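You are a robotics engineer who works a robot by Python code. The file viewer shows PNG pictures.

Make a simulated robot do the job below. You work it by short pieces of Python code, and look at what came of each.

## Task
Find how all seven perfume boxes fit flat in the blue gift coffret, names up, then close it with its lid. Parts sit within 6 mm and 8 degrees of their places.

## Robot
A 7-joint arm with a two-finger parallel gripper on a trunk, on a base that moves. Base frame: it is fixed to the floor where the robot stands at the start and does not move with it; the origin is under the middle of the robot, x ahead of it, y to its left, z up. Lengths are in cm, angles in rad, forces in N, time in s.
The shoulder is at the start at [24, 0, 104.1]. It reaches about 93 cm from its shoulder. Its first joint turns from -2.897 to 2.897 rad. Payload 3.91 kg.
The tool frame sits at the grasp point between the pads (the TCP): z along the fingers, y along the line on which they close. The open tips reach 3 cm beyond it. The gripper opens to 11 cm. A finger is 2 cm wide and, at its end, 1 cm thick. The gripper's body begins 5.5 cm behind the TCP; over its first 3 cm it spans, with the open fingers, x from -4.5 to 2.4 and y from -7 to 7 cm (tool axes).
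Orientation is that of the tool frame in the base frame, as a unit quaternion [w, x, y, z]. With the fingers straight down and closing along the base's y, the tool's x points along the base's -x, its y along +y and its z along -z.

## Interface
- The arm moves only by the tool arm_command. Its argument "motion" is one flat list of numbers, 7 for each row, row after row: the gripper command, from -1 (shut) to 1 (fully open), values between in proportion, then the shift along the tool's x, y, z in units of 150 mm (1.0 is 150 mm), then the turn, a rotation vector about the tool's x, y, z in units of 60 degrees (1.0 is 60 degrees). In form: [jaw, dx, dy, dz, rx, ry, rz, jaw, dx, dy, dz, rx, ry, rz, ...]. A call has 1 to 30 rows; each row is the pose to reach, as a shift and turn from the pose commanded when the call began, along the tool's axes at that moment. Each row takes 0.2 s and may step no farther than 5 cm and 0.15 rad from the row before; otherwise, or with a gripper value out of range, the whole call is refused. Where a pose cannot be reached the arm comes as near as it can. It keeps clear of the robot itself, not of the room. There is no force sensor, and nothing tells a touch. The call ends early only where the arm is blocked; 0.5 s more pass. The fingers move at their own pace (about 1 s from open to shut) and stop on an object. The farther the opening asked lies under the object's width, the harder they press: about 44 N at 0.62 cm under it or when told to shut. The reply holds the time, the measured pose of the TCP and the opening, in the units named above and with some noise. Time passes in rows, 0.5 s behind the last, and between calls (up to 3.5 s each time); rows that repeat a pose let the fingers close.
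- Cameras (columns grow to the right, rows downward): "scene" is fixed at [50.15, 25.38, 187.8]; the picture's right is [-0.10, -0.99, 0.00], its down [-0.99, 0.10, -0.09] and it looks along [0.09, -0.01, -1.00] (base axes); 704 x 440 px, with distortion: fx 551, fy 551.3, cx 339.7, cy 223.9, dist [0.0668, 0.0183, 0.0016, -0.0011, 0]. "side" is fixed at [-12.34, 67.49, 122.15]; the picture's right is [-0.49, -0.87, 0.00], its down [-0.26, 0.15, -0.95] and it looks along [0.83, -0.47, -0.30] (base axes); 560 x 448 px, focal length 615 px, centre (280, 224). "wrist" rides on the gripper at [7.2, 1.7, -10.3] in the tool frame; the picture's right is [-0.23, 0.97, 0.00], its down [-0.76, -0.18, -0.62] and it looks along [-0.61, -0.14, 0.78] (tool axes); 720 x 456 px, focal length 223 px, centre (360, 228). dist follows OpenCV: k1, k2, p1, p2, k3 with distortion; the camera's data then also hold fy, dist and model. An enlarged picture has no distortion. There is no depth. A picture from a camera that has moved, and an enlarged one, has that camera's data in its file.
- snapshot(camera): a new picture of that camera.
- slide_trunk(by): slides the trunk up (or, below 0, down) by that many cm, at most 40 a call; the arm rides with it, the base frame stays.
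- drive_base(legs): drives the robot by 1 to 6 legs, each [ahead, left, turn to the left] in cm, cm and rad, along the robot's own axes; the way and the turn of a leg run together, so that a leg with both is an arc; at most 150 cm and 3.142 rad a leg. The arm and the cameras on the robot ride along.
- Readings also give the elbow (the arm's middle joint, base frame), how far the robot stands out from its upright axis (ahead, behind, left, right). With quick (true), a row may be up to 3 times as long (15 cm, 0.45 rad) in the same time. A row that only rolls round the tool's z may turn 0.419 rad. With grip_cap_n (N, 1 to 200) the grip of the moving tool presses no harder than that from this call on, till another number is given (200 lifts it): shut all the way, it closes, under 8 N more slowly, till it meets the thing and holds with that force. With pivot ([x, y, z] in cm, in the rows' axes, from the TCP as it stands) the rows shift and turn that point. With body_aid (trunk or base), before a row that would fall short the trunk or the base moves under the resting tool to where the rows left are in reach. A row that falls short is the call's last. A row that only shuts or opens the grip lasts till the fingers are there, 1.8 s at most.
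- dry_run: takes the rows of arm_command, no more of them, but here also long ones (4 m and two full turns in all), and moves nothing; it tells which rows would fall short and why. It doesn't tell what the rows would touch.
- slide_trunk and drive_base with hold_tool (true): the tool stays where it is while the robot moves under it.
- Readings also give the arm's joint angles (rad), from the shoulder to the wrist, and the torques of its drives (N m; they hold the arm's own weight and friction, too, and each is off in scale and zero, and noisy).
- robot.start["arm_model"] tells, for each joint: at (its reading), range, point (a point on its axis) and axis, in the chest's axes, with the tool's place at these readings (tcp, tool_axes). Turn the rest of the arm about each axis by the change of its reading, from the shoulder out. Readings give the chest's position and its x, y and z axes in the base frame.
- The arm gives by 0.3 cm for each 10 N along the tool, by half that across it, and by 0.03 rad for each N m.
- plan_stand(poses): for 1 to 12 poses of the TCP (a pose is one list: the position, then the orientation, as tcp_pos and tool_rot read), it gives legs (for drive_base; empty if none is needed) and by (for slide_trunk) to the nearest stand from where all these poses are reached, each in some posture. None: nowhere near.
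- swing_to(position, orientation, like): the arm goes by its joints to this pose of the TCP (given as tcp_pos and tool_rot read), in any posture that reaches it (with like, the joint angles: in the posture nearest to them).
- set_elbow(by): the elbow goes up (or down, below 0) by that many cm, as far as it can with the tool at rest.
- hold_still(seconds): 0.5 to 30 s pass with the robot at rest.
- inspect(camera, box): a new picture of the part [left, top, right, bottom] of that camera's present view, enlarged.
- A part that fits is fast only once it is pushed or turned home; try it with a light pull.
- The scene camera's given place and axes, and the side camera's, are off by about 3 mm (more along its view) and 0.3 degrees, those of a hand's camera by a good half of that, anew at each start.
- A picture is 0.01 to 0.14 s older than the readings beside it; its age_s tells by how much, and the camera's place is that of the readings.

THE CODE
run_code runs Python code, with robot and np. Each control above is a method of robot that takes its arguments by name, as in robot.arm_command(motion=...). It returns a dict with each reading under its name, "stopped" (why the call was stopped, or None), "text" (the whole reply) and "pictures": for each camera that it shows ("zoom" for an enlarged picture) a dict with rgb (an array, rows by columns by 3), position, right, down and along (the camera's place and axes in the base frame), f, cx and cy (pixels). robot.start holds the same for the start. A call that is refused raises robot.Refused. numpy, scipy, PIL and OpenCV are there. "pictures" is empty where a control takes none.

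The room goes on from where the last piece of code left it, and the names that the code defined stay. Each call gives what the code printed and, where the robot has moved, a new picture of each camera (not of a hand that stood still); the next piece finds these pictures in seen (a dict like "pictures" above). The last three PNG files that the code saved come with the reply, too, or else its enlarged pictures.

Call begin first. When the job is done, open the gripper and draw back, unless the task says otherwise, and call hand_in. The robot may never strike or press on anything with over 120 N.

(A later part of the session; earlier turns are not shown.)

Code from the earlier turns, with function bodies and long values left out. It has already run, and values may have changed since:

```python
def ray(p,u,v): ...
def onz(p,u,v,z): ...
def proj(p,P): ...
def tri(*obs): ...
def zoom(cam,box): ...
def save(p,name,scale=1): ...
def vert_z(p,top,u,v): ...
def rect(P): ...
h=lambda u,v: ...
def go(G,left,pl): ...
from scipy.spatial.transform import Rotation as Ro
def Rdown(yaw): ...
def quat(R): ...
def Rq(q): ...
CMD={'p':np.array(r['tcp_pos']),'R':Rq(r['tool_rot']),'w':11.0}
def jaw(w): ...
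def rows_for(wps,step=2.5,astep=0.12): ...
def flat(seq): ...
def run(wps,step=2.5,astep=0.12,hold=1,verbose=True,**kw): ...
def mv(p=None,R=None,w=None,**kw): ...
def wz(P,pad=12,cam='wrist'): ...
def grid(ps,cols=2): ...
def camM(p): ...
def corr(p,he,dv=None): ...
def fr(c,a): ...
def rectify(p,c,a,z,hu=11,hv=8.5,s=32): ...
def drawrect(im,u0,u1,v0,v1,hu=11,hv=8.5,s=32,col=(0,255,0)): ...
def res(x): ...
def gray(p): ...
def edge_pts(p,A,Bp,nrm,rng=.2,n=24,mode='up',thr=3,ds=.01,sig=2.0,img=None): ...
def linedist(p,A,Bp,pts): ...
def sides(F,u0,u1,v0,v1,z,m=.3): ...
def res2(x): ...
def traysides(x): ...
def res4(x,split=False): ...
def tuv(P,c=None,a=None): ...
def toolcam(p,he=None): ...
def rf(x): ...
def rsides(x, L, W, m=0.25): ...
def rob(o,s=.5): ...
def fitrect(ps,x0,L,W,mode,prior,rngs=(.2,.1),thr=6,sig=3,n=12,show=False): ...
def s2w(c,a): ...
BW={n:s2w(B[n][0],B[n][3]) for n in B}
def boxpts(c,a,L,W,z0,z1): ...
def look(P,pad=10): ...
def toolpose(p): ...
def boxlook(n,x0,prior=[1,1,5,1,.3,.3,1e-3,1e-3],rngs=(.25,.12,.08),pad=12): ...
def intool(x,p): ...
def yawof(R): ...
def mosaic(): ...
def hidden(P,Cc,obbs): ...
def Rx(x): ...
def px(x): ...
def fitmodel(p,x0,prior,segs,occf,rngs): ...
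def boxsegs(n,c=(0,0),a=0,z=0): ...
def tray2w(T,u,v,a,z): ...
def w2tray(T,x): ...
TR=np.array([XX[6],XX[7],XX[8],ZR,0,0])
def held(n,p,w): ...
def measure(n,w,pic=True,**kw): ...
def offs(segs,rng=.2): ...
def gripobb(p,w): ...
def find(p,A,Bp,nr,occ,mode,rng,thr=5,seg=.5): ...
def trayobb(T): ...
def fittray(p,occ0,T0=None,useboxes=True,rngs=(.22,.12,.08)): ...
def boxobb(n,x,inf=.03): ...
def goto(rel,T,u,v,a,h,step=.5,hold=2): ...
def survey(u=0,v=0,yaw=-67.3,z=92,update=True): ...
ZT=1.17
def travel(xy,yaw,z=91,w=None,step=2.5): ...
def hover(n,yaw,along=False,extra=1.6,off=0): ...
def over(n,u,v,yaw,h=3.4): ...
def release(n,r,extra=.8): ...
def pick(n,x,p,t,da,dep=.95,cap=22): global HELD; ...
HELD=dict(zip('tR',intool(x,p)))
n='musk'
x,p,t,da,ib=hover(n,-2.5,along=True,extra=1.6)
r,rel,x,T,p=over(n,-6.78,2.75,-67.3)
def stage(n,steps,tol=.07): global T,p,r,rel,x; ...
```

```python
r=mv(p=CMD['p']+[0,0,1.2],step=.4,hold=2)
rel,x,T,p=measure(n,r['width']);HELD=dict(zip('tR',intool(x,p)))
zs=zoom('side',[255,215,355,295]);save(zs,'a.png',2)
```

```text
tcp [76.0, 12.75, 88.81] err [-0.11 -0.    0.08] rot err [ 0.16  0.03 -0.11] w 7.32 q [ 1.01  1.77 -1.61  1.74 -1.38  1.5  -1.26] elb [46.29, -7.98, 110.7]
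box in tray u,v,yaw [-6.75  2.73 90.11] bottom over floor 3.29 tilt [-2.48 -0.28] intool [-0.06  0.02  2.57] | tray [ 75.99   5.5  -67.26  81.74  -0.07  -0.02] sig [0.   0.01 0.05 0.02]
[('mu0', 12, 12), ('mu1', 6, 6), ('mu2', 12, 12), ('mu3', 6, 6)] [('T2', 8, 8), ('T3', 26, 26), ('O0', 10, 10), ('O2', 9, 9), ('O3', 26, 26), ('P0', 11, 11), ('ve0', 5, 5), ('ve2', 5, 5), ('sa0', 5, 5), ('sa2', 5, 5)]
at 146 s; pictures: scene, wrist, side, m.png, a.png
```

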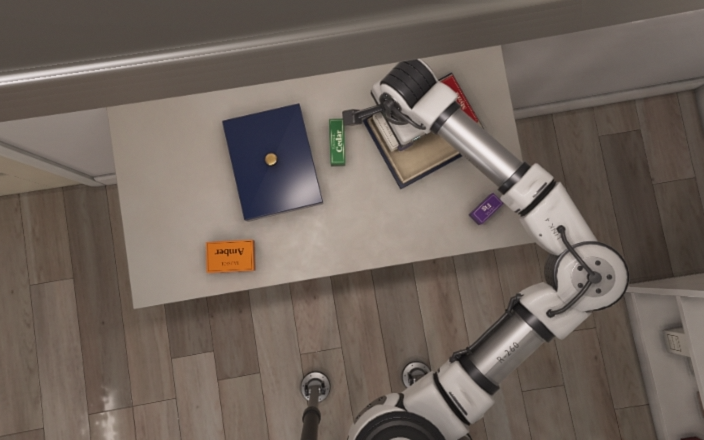

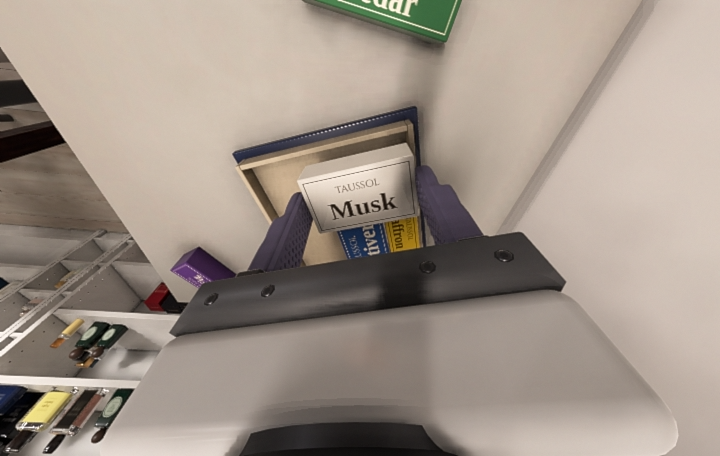

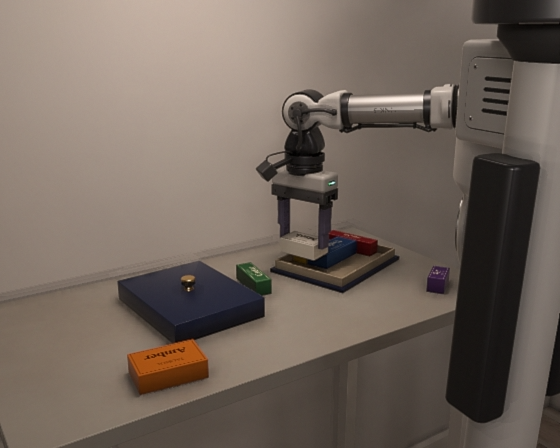

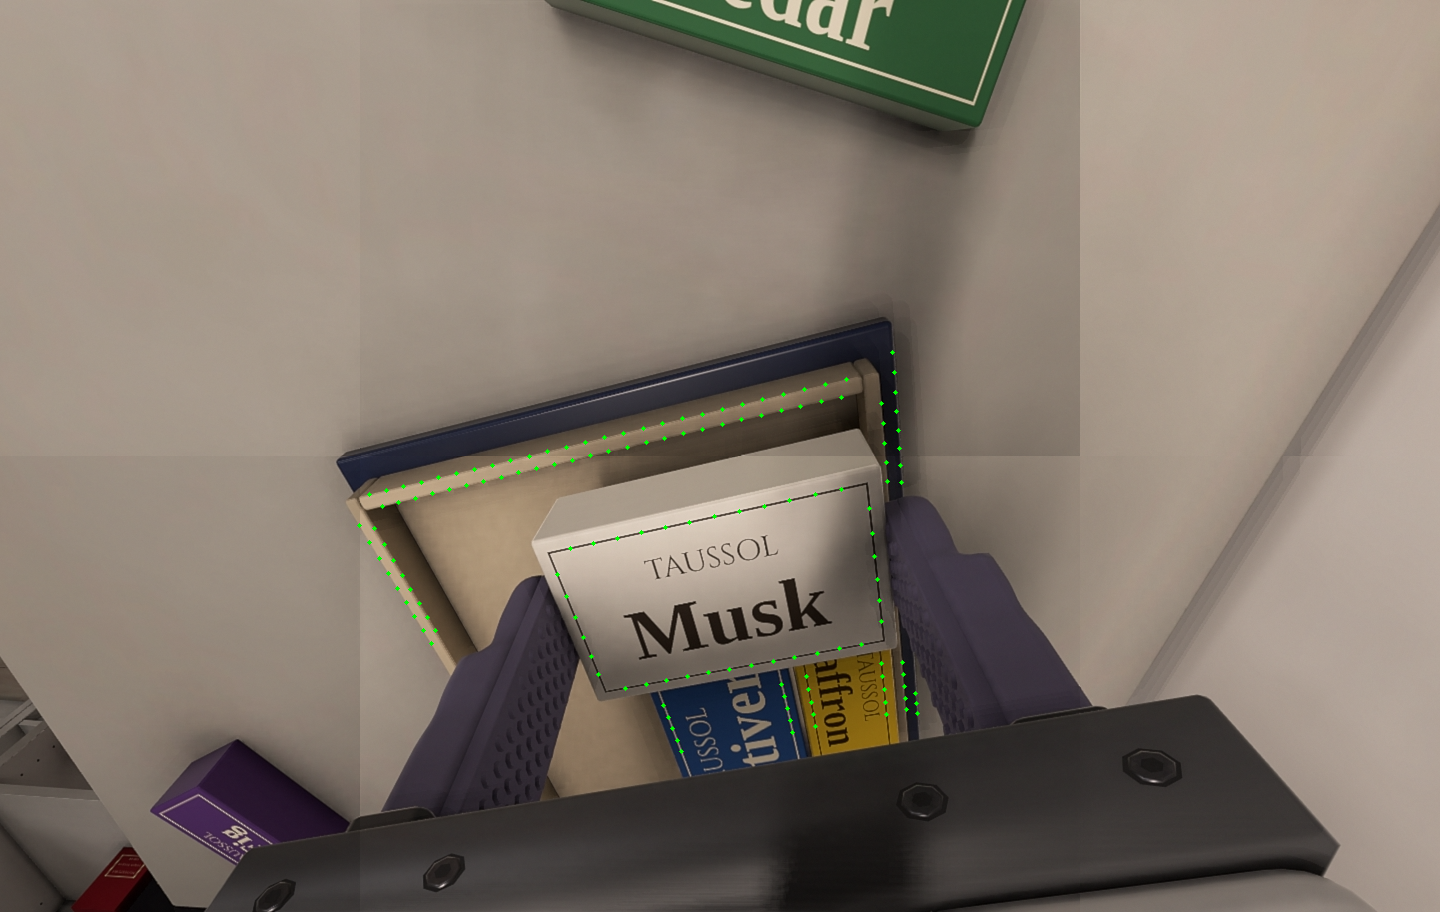

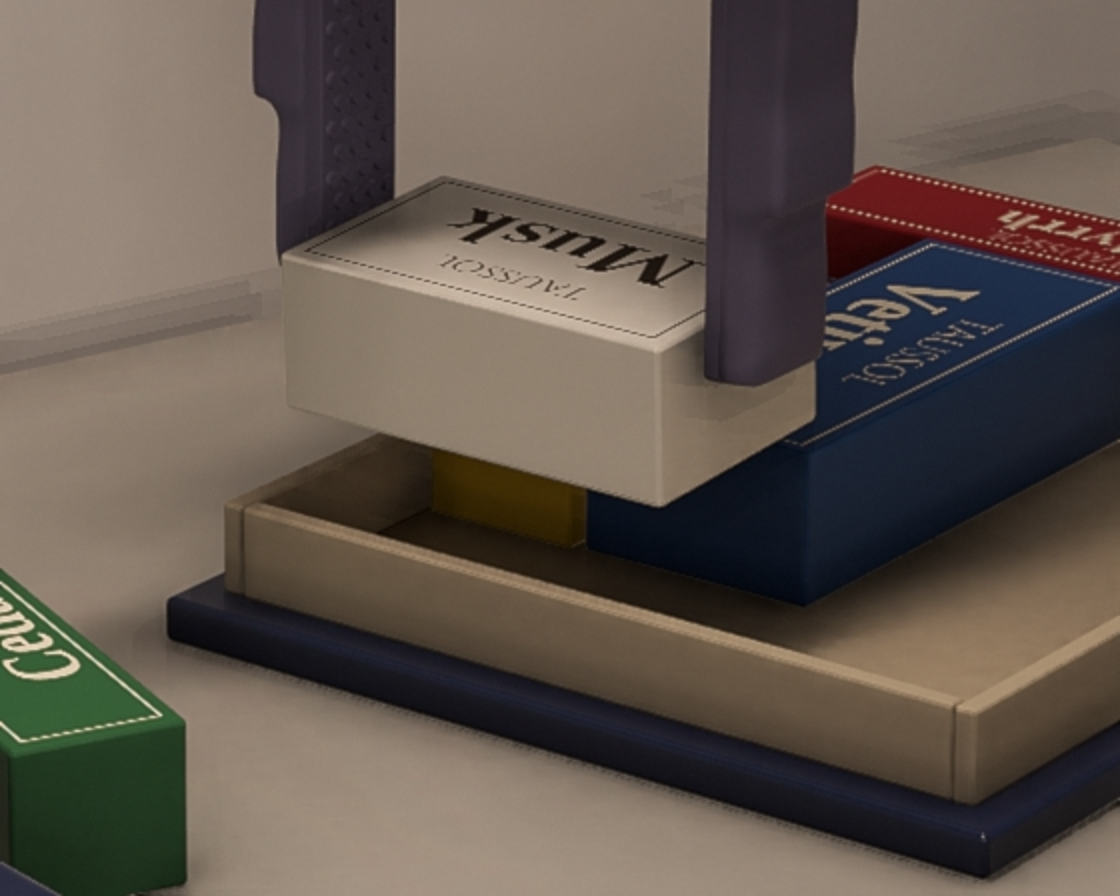

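```python
def level(x,t2=False):
    Rz=Ro.from_euler('z',x[2],degrees=True).as_matrix();Rc=Rz@Ro.from_rotvec(np.radians([-x[4],-x[5] if t2 else 0,0])).as_matrix()@Rz.T
    P=CMD['p']+CMD['R']@HELD['t'];return mv(p=P+Rc@(CMD['p']-P),R=Rc@CMD['R'],hold=2,verbose=False)
r=level(x);rel,x,T,p=measure(n,r['width'],pic=False)
stage(n,[(-7.05,2.75,90,3.1,.1,.2),(-7.05,2.75,90,2.15),(-6.78,2.75,90,2.0,.06,.2)])
```

```text
box in tray u,v,yaw [-6.72  2.83 90.1 ] bottom over floor 3.27 tilt [-0.42 -0.27] intool [-0.07  0.01  2.59] | tray [ 76.05   5.5  -67.29  81.76  -0.07  -0.02] sig [0.   0.01 0.05 0.02]
box in tray u,v,yaw [-7.02  2.69 90.11] bottom over floor 3.03 tilt [-0.54 -0.29] intool [-0.07  0.02  2.59] | tray [ 76.08   5.71 -67.33  81.82  -0.03  -0.03] sig [0.01 0.01 0.05 0.02]
box in tray u,v,yaw [-6.97  2.78 90.06] bottom over floor 2.17 tilt [-0.52 -0.21] intool [-0.06  0.02  2.59] | tray [ 76.06   5.55 -67.42  81.8   -0.02  -0.04] sig [0.01 0.01 0.06 0.02]
box in tray u,v,yaw [-6.88  2.73 90.1 ] bottom over floor 2.05 tilt [-0.48 -0.29] intool [-0.07  0.02  2.58] | tray [ 76.15   5.43 -67.31  81.89  -0.02  -0.02] sig [0.01 0.01 0.05 0.02]
[('mu0', 12, 12), ('mu1', 6, 6), ('mu2', 12, 12), ('mu3', 6, 6)] [('T2', 8, 8), ('T3', 26, 26), ('O0', 6, 6), ('O2', 9, 9), ('O3', 26, 26), ('P0', 6, 6), ('ve0', 4, 4), ('ve2', 4, 4), ('sa0', 4, 4), ('sa2', 4, 4)]
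box in tray u,v,yaw [-6.74  2.77 90.1 ] bottom over floor 2.02 tilt [-0.49 -0.3 ] intool [-0.07  0.02  2.58] | tray [ 76.     5.5  -67.34  81.68  -0.01  -0.04] sig [0.01 0.01 0.05 0.02]
[('mu0', 12, 12), ('mu1', 6, 6), ('mu2', 12, 12), ('mu3', 6, 6)] [('T2', 8, 8), ('T3', 26, 26), ('O0', 7, 7), ('O2', 9, 9), ('O3', 26, 26), ('P0', 7, 7), ('ve0', 4, 4), ('ve2', 4, 4), ('sa0', 4, 4), ('sa2', 4, 4)]
at 150 s; pictures: scene, wrist, side, m.png
```

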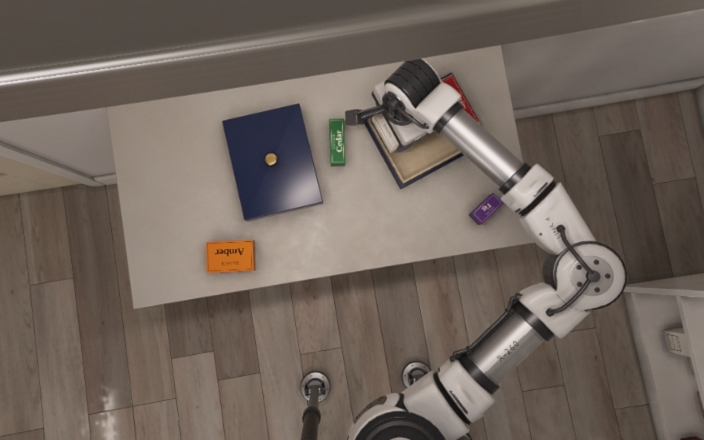

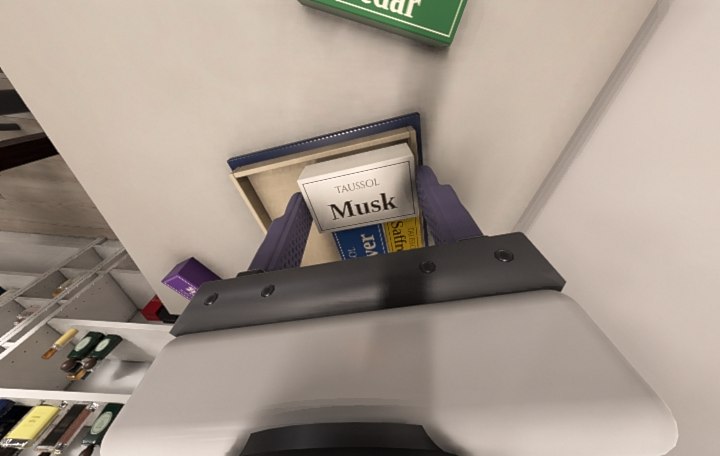

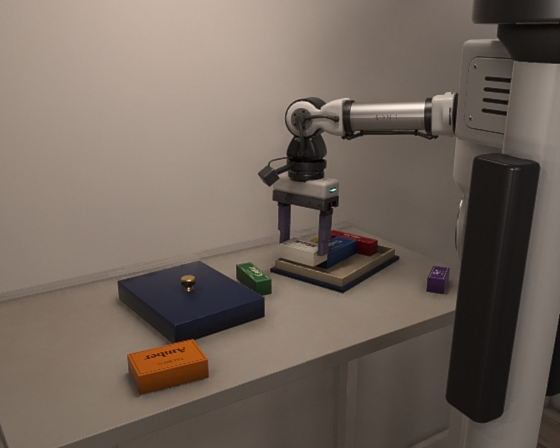

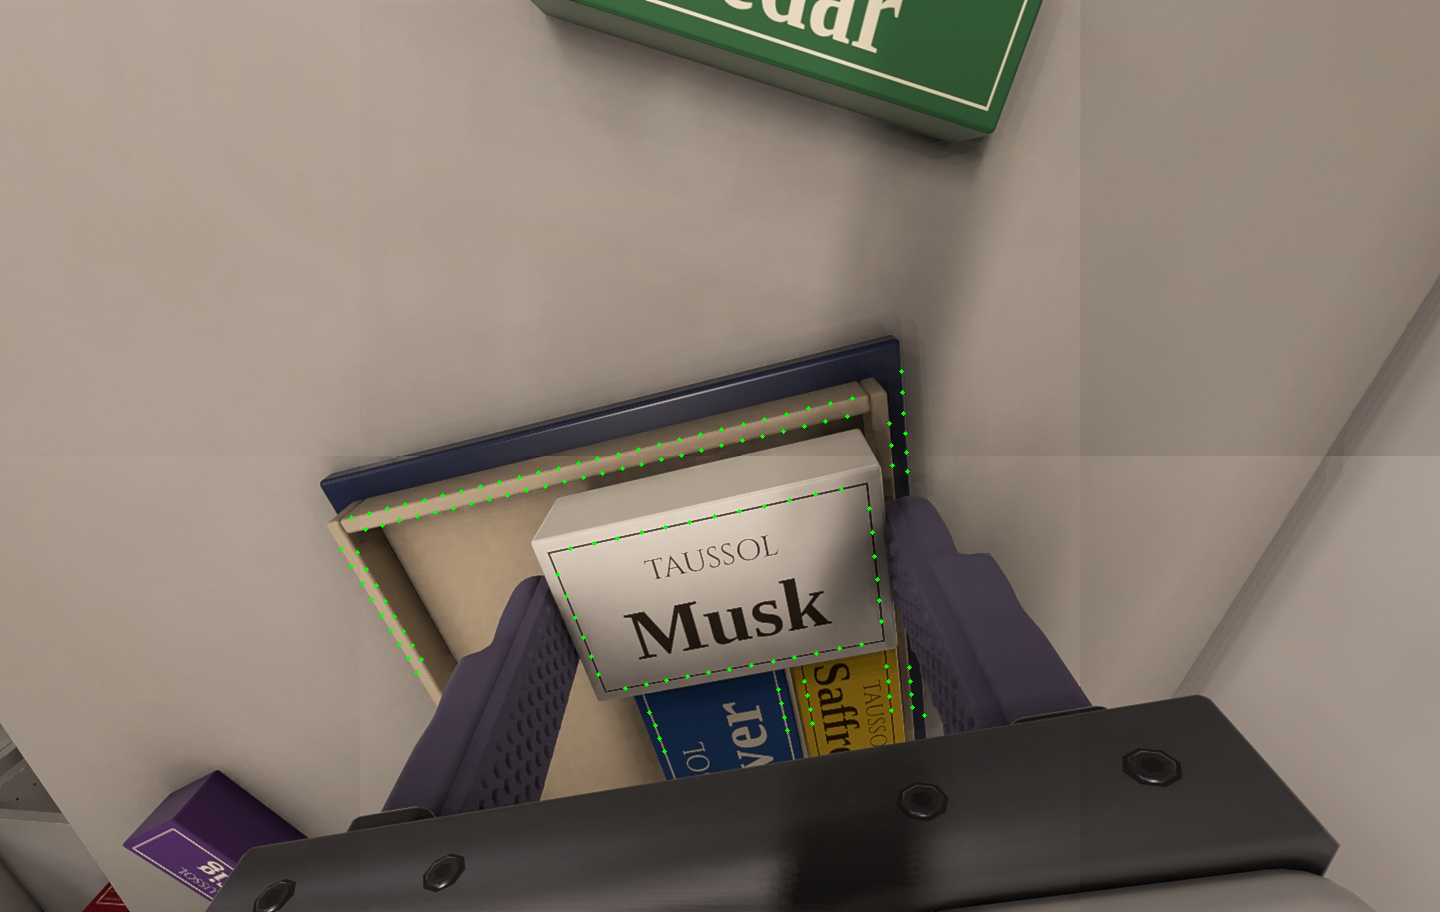

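```python
stage(n,[(-6.75,2.8,90,1.2),(-6.8,3.06,90,.3)])
```

```text
box in tray u,v,yaw [-6.74  2.91 90.09] bottom over floor 1.19 tilt [-0.53 -0.33] intool [-0.07  0.02  2.59] | tray [ 76.09   5.58 -67.32  81.65   0.03  -0.07] sig [0.01 0.01 0.05 0.02]
box in tray u,v,yaw [-6.84  2.99 90.07] bottom over floor 0.32 tilt [-0.5  -0.23] intool [-0.06  0.01  2.59] | tray [ 76.06   5.52 -67.4   81.95   0.04  -0.03] sig [0.01 0.01 0.06 0.02]
[('mu0', 12, 12), ('mu1', 6, 6), ('mu2', 12, 12), ('mu3', 6, 6)] [('T2', 9, 9), ('T3', 11, 11), ('O0', 5, 5), ('O2', 9, 9), ('O3', 26, 26), ('P0', 5, 5), ('ve0', 3, 3), ('ve2', 3, 3), ('ve3', 6, 6), ('sa0', 3, 3), ('sa2', 3, 3), ('sa3', 3, 3)]
at 153 s; pictures: scene, wrist, side, m.png
```

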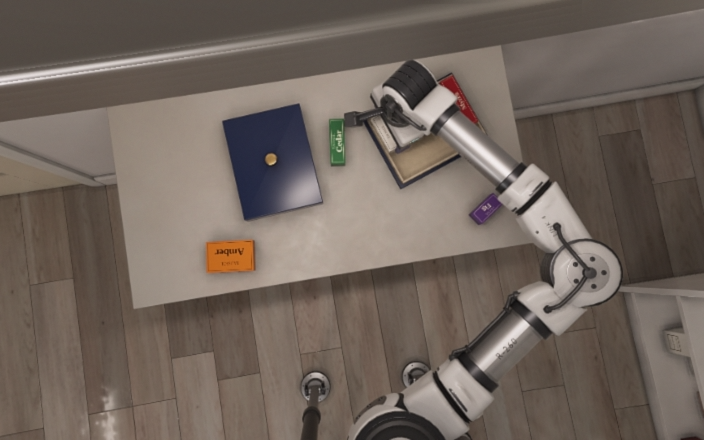

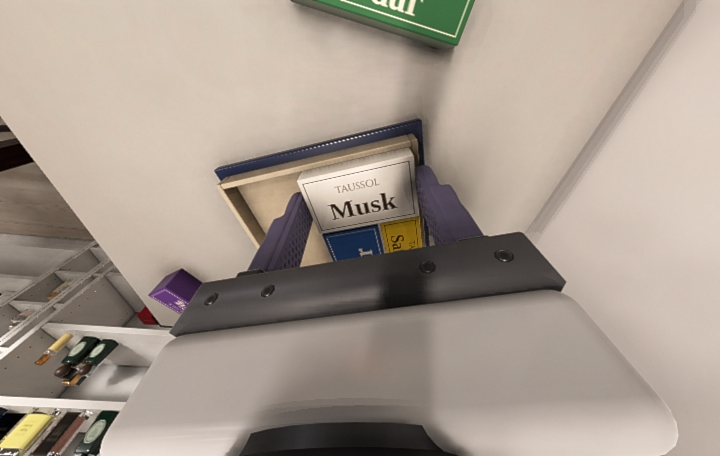

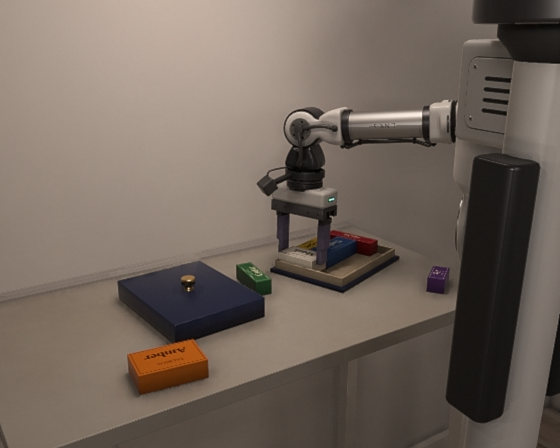

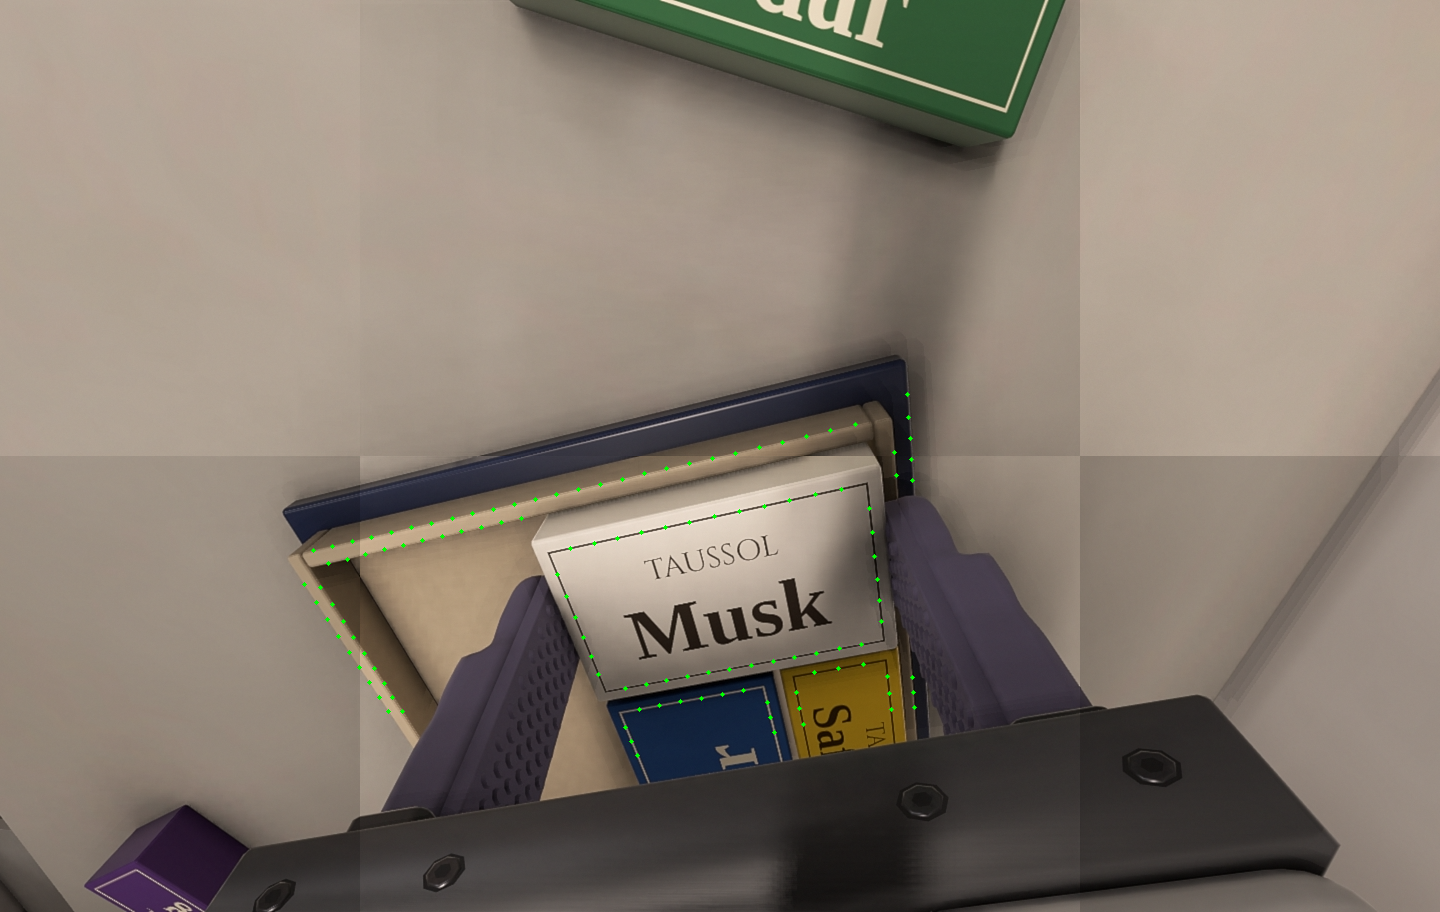

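```python
r=goto(rel,T,-6.8,3.07,rel[2],-.03,step=.2);rel,x,T,p=measure(n,r['width'],pic=False)
release(n,r)
T,p=survey(0,0,-67.3,z=94)
```

```text
box in tray u,v,yaw [-6.71  3.01 90.07] bottom over floor -0.01 tilt [-0.36 -0.22] intool [-0.07  0.02  2.59] | tray [ 76.09   5.5  -67.35  81.88   0.09  -0.06] sig [0.01 0.01 0.05 0.02]
box in tray u,v,yaw [-6.69  3.   90.09] bottom over floor -0.04 tilt [-0.04 -0.11] intool [-0.08  0.02  2.52] | tray [ 76.01   5.57 -67.3   81.78   0.04  -0.08] sig [0.01 0.01 0.05 0.02]
tray [ 75.94   5.38 -67.28  81.8   -0.14  -0.1 ] [0.   0.   0.02 0.01] [('T0', 5, 5), ('T1', 5, 5), ('T2', 35, 35), ('T3', 12, 26), ('O0', 35, 35), ('O1', 3, 3), ('O2', 35, 35), ('O3', 17, 20), ('P0', 37, 37), ('P3', 21, 21)]
myrrh [ 7.59  1.54 89.71  1.2 ] tilt [0.36 0.02] sig [0.02 0.04 0.59 0.05] [18, 3, 18, 3]
vetiver [0.91 1.49 0.11 1.14] tilt [ 0.01 -0.36] sig [0.01 0.01 0.09 0.04] [18, 6, 18, 6]
saffron [-0.72  5.3  -0.11  1.1 ] tilt [-0.23 -0.33] sig [0.02 0.02 0.19 0.08] [12, 3, 12, 3]
musk [-6.71  3.01 90.09  1.12] tilt [ 0.03 -0.06] sig [0.01 0.01 0.1  0.03] [12, 6, 12, 6]
at 158 s; pictures: scene, wrist, side, s.png
```

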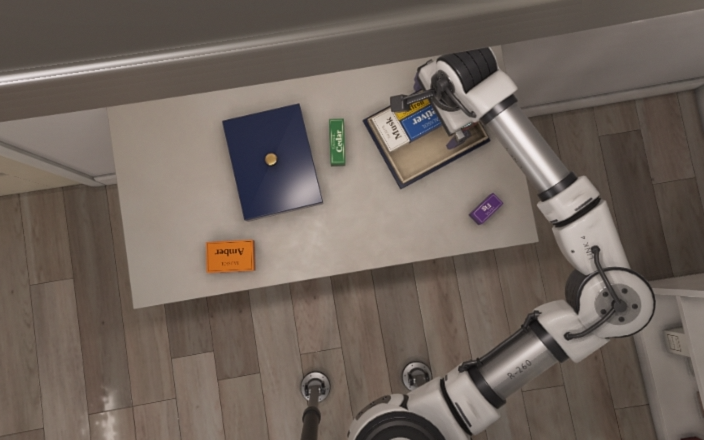

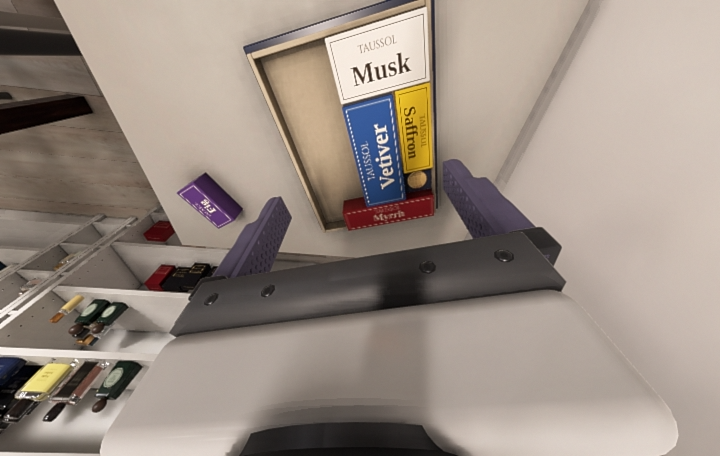

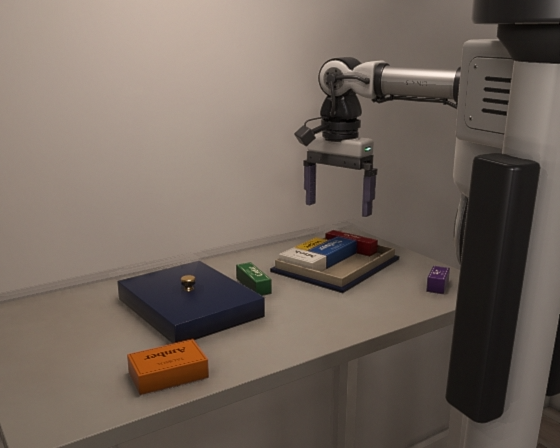

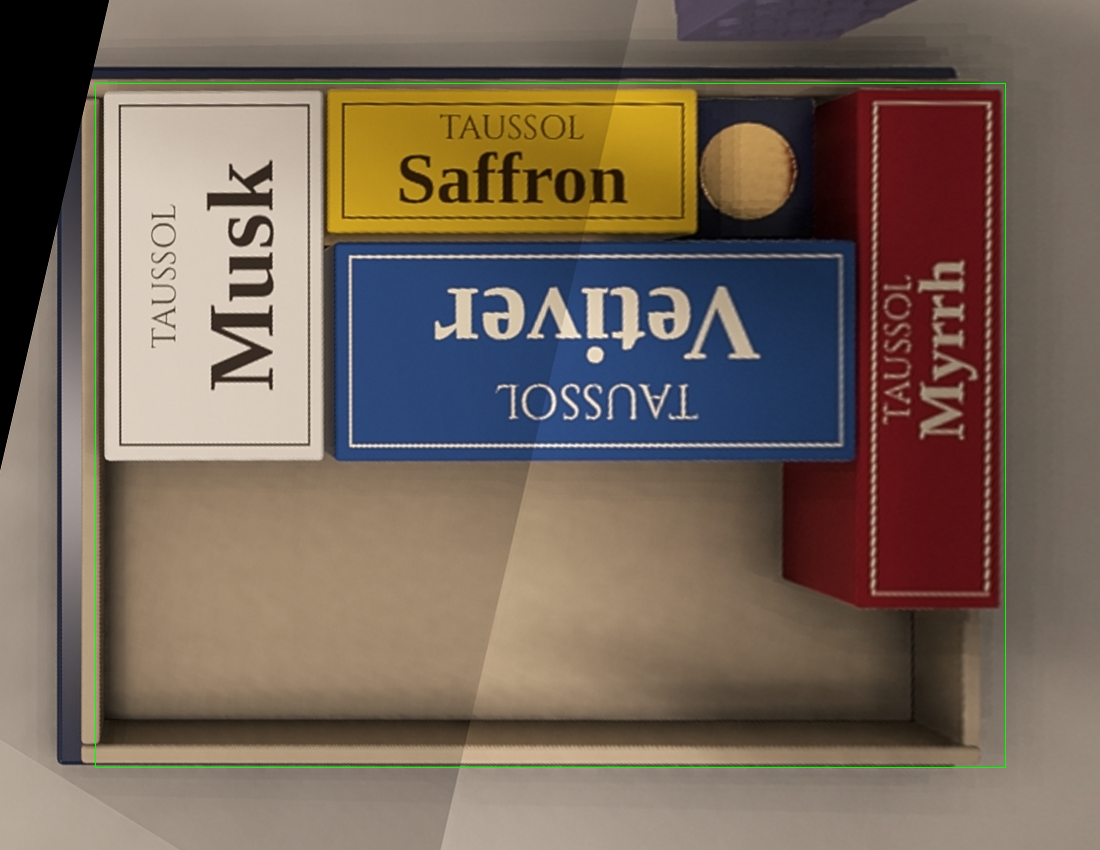

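```python
n='amber';BW[n]=(BW[n][0]+[0.1,-.15],BW[n][1]-.1)
x,p,t,da,ib=hover(n,-3.0,along=True,extra=1.5);save(p['rgb'][:,360:1800],'h.png')
assert min(i[1]/i[2] for i in ib)>.8 and len(ib)==4
r=pick(n,x,p,t,da,dep=.95)
r,rel,x,T,p=over(n,-4.25,-4.05,-157.3)
```

```text
tcp [54.86, 46.02, 87.16] err [-0.11  0.08  0.16] rot err [ 0.    0.   -0.21] w 10.41 q [ 0.38  1.79 -1.58  2.17 -1.4   1.44 -1.31] elb [58.56, 10.41, 111.96]
[55.06 45.94 86.81 82.16 -0.05 -0.01] [('am0', 15, 15), ('am1', 9, 9), ('am2', 15, 15), ('am3', 9, 9)] intool [-0.2   0.    5.04] dyaw 0.030361628199898405
w 10.41 [54.96 45.89 86.92 82.23 -0.03  0.  ] intool [ 0.05 -0.06  2.49] dyaw 0.02 [15, 9, 15, 9]
w 8.86 [55.02 46.02 86.93 82.22 -0.03 -0.07] intool [0.05 0.02 2.5 ] dyaw 0.05 [15, 9, 15, 9]
w 8.86 [55.02 45.82 86.92 85.78  0.   -0.08] intool [0.05 0.02 2.5 ] dyaw 0.05 [15, 9, 15, 9]
tcp [70.55, 7.87, 88.82] err [-0.08 -0.01 -0.05] rot err [ 0.13 -0.09  0.03] w 8.86 q [ 1.22  1.84 -1.62  1.9  -1.33  1.44  0.26] elb [39.98, -11.38, 113.26]
box in tray u,v,yaw [-4.26 -4.17  0.14] bottom over floor 3.46 tilt [0.02 0.05] intool [0.05 0.02 2.5 ] | tray [ 76.15   5.46 -67.22  81.79   0.12  -0.29] sig [0.   0.   0.04 0.01]
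[('am0', 15, 15), ('am1', 9, 9), ('am2', 15, 15), ('am3', 9, 9)] [('T1', 0, 4), ('T2', 8, 8), ('O1', 0, 4), ('O2', 8, 8), ('my0', 0, 12), ('my2', 10, 11), ('my3', 2, 3), ('ve0', 17, 17), ('ve1', 0, 6), ('ve2', 18, 18), ('ve3', 6, 6), ('sa2', 11, 11), ('sa3', 2, 2), ('mu0', 12, 12), ('mu2', 11, 11), ('mu3', 6, 6)]
at 178 s; pictures: scene, wrist, side, h.png, m.png
```

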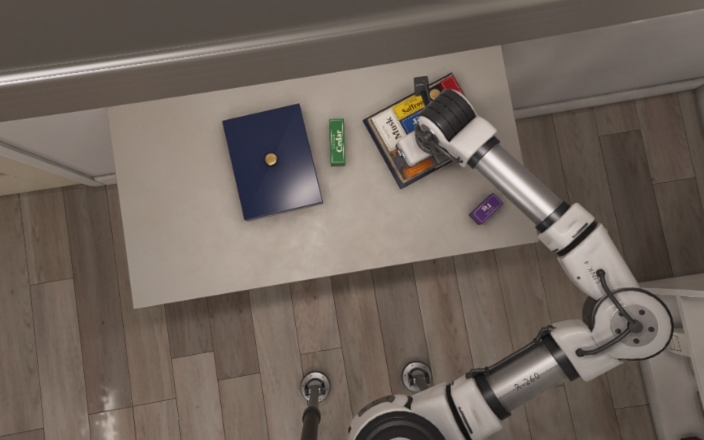

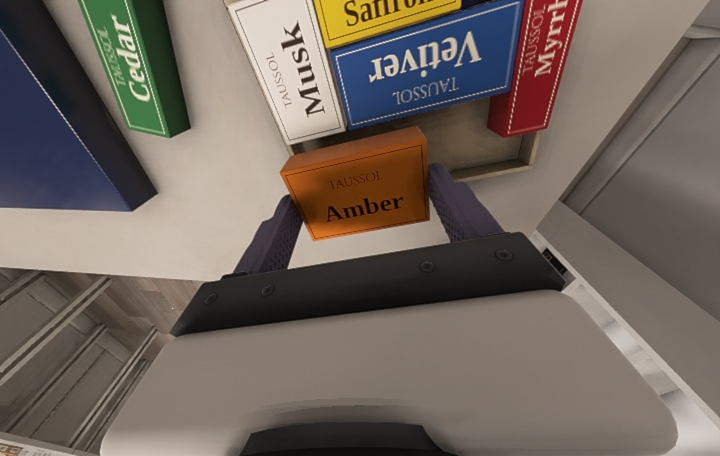

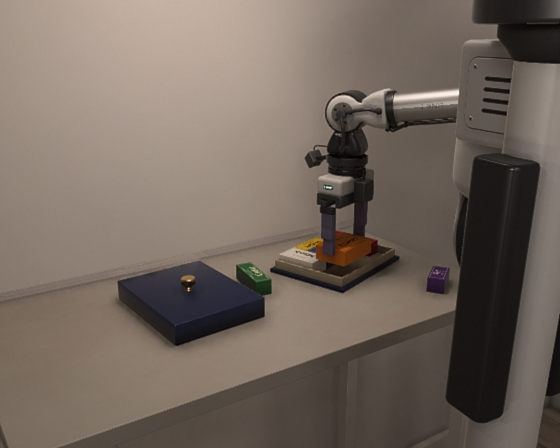

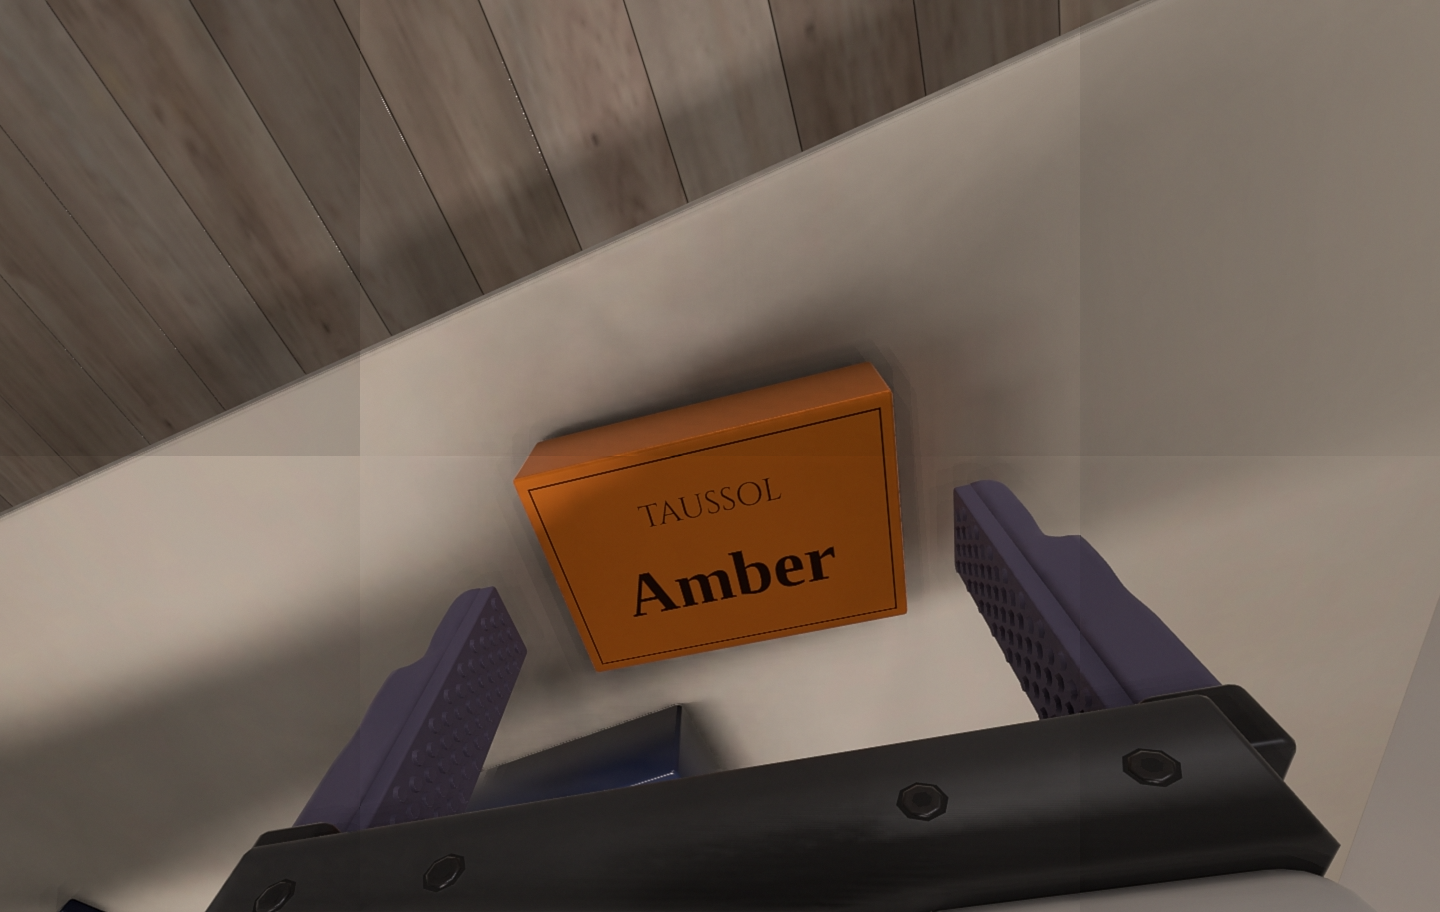

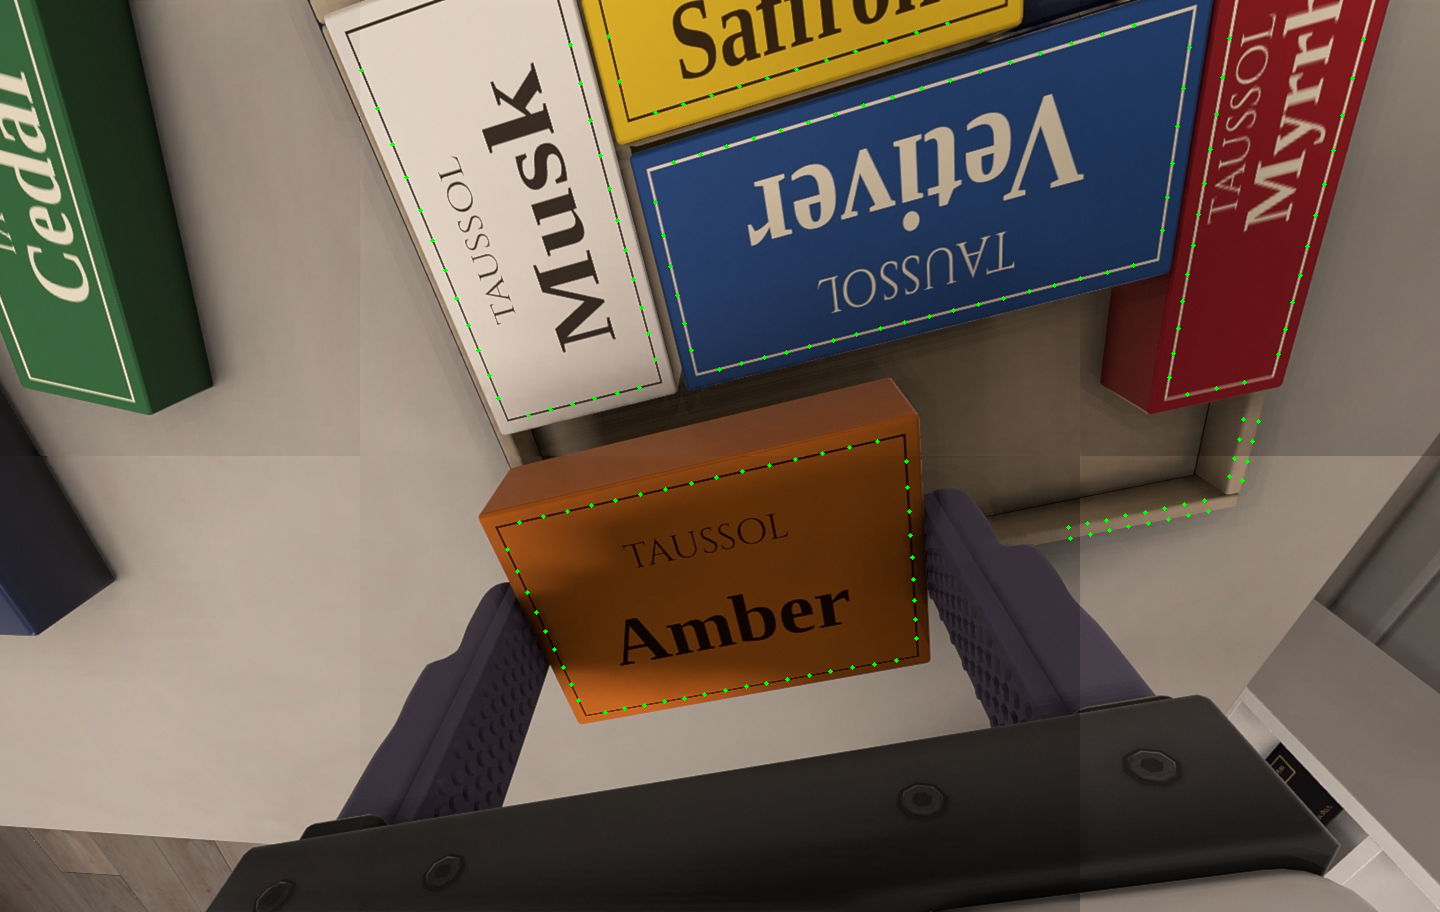

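```python
stage(n,[(-4.25,-4.05,0,2.15),(-4.25,-3.73,0,2.0,.15,.05)])
```

```text
box in tray u,v,yaw [-4.25 -3.89  0.12] bottom over floor 2.19 tilt [ 0.07 -0.01] intool [0.05 0.02 2.5 ] | tray [ 76.05   5.43 -67.2   81.81   0.14  -0.34] sig [0.   0.   0.03 0.01]
box in tray u,v,yaw [-4.29 -3.7   0.1 ] bottom over floor 2.01 tilt [-0.   0.1] intool [0.05 0.02 2.5 ] | tray [ 76.06   5.57 -67.2   81.84   0.12  -0.29] sig [0.   0.   0.03 0.01]
[('am0', 15, 15), ('am1', 9, 9), ('am2', 15, 15), ('am3', 9, 9)] [('T1', 0, 4), ('T2', 7, 7), ('O1', 0, 4), ('O2', 7, 7), ('my0', 0, 12), ('my2', 10, 11), ('my3', 2, 3), ('ve0', 18, 18), ('ve1', 0, 6), ('ve2', 18, 18), ('ve3', 6, 6), ('sa2', 12, 12), ('sa3', 2, 2), ('mu0', 12, 12), ('mu1', 3, 3), ('mu2', 12, 12), ('mu3', 6, 6)]
at 180 s; pictures: scene, wrist, side, m.png
```

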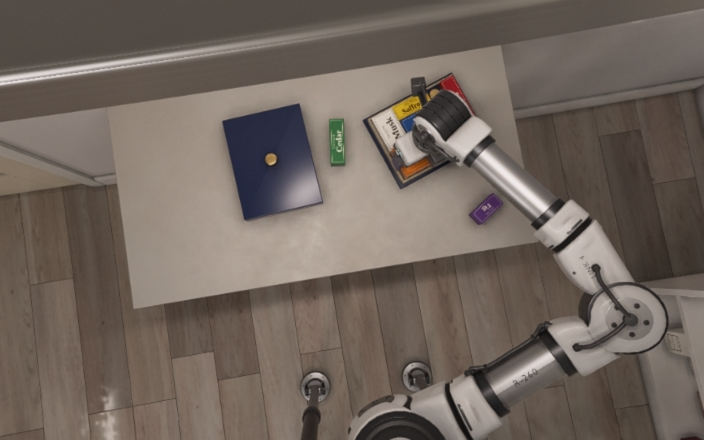

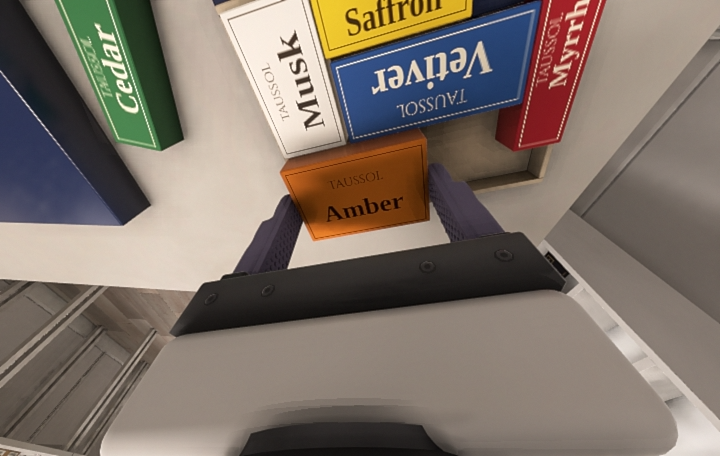

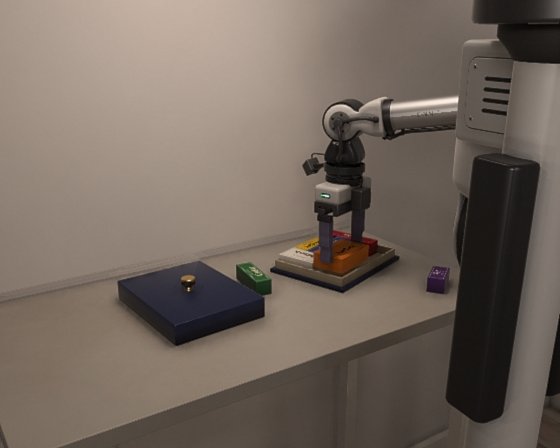

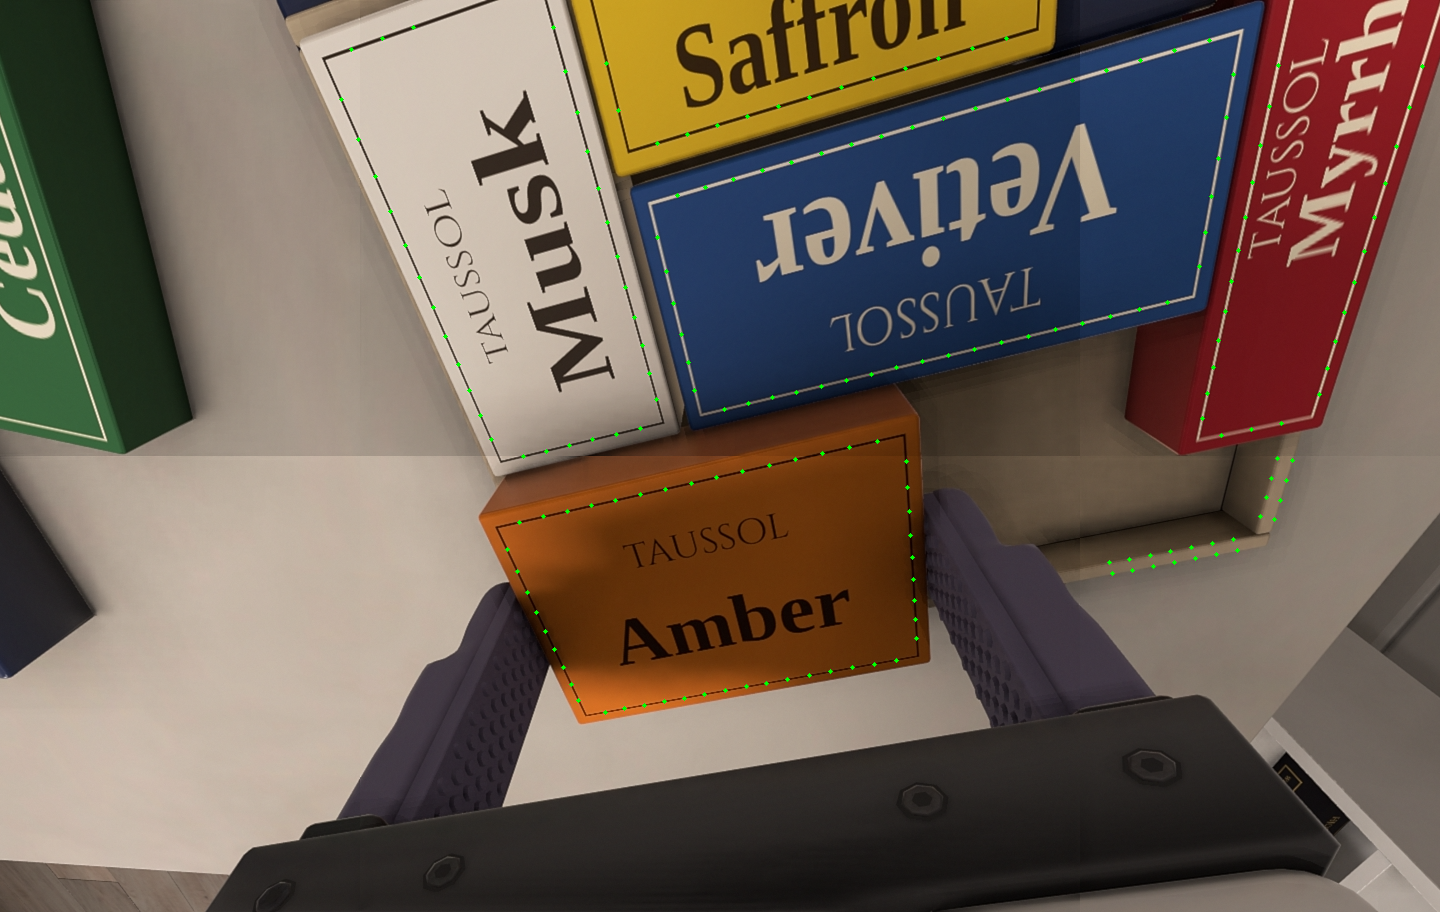

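```python
ok=stage(n,[(-4.3,-3.72,0,1.2),(-4.57,-3.76,0,.3)])
if ok:
    r=goto(rel,T,-4.6,-3.76,rel[2],-.03,step=.2);rel,x,T,p=measure(n,r['width'],pic=False)
```

```text
box in tray u,v,yaw [-4.44 -3.74  0.14] bottom over floor 1.17 tilt [0.07 0.01] intool [0.05 0.02 2.5 ] | tray [ 76.14   5.54 -67.24  81.88   0.12  -0.37] sig [0.   0.   0.03 0.01]
box in tray u,v,yaw [-4.55 -3.78  0.14] bottom over floor 0.32 tilt [0.05 0.04] intool [0.05 0.02 2.5 ] | tray [ 76.08   5.47 -67.26  81.82   0.13  -0.31] sig [0.   0.   0.03 0.01]
[('am0', 15, 15), ('am1', 9, 9), ('am2', 15, 15), ('am3', 9, 9)] [('T1', 0, 4), ('T2', 8, 8), ('O1', 0, 4), ('O2', 8, 8), ('my0', 0, 12), ('my2', 11, 11), ('my3', 0, 3), ('ve0', 17, 17), ('ve1', 0, 6), ('ve2', 18, 18), ('ve3', 6, 6), ('sa2', 10, 10), ('sa3', 2, 2), ('mu0', 12, 12), ('mu2', 11, 11), ('mu3', 6, 6)]
box in tray u,v,yaw [-4.61 -3.82 -0.01] bottom over floor -0.00 tilt [ 0.11 -0.02] intool [0.05 0.02 2.5 ] | tray [ 76.12   5.57 -67.3   81.8    0.13  -0.3 ] sig [0.   0.   0.03 0.01]
at 183 s; pictures: scene, wrist, side, m.png
```

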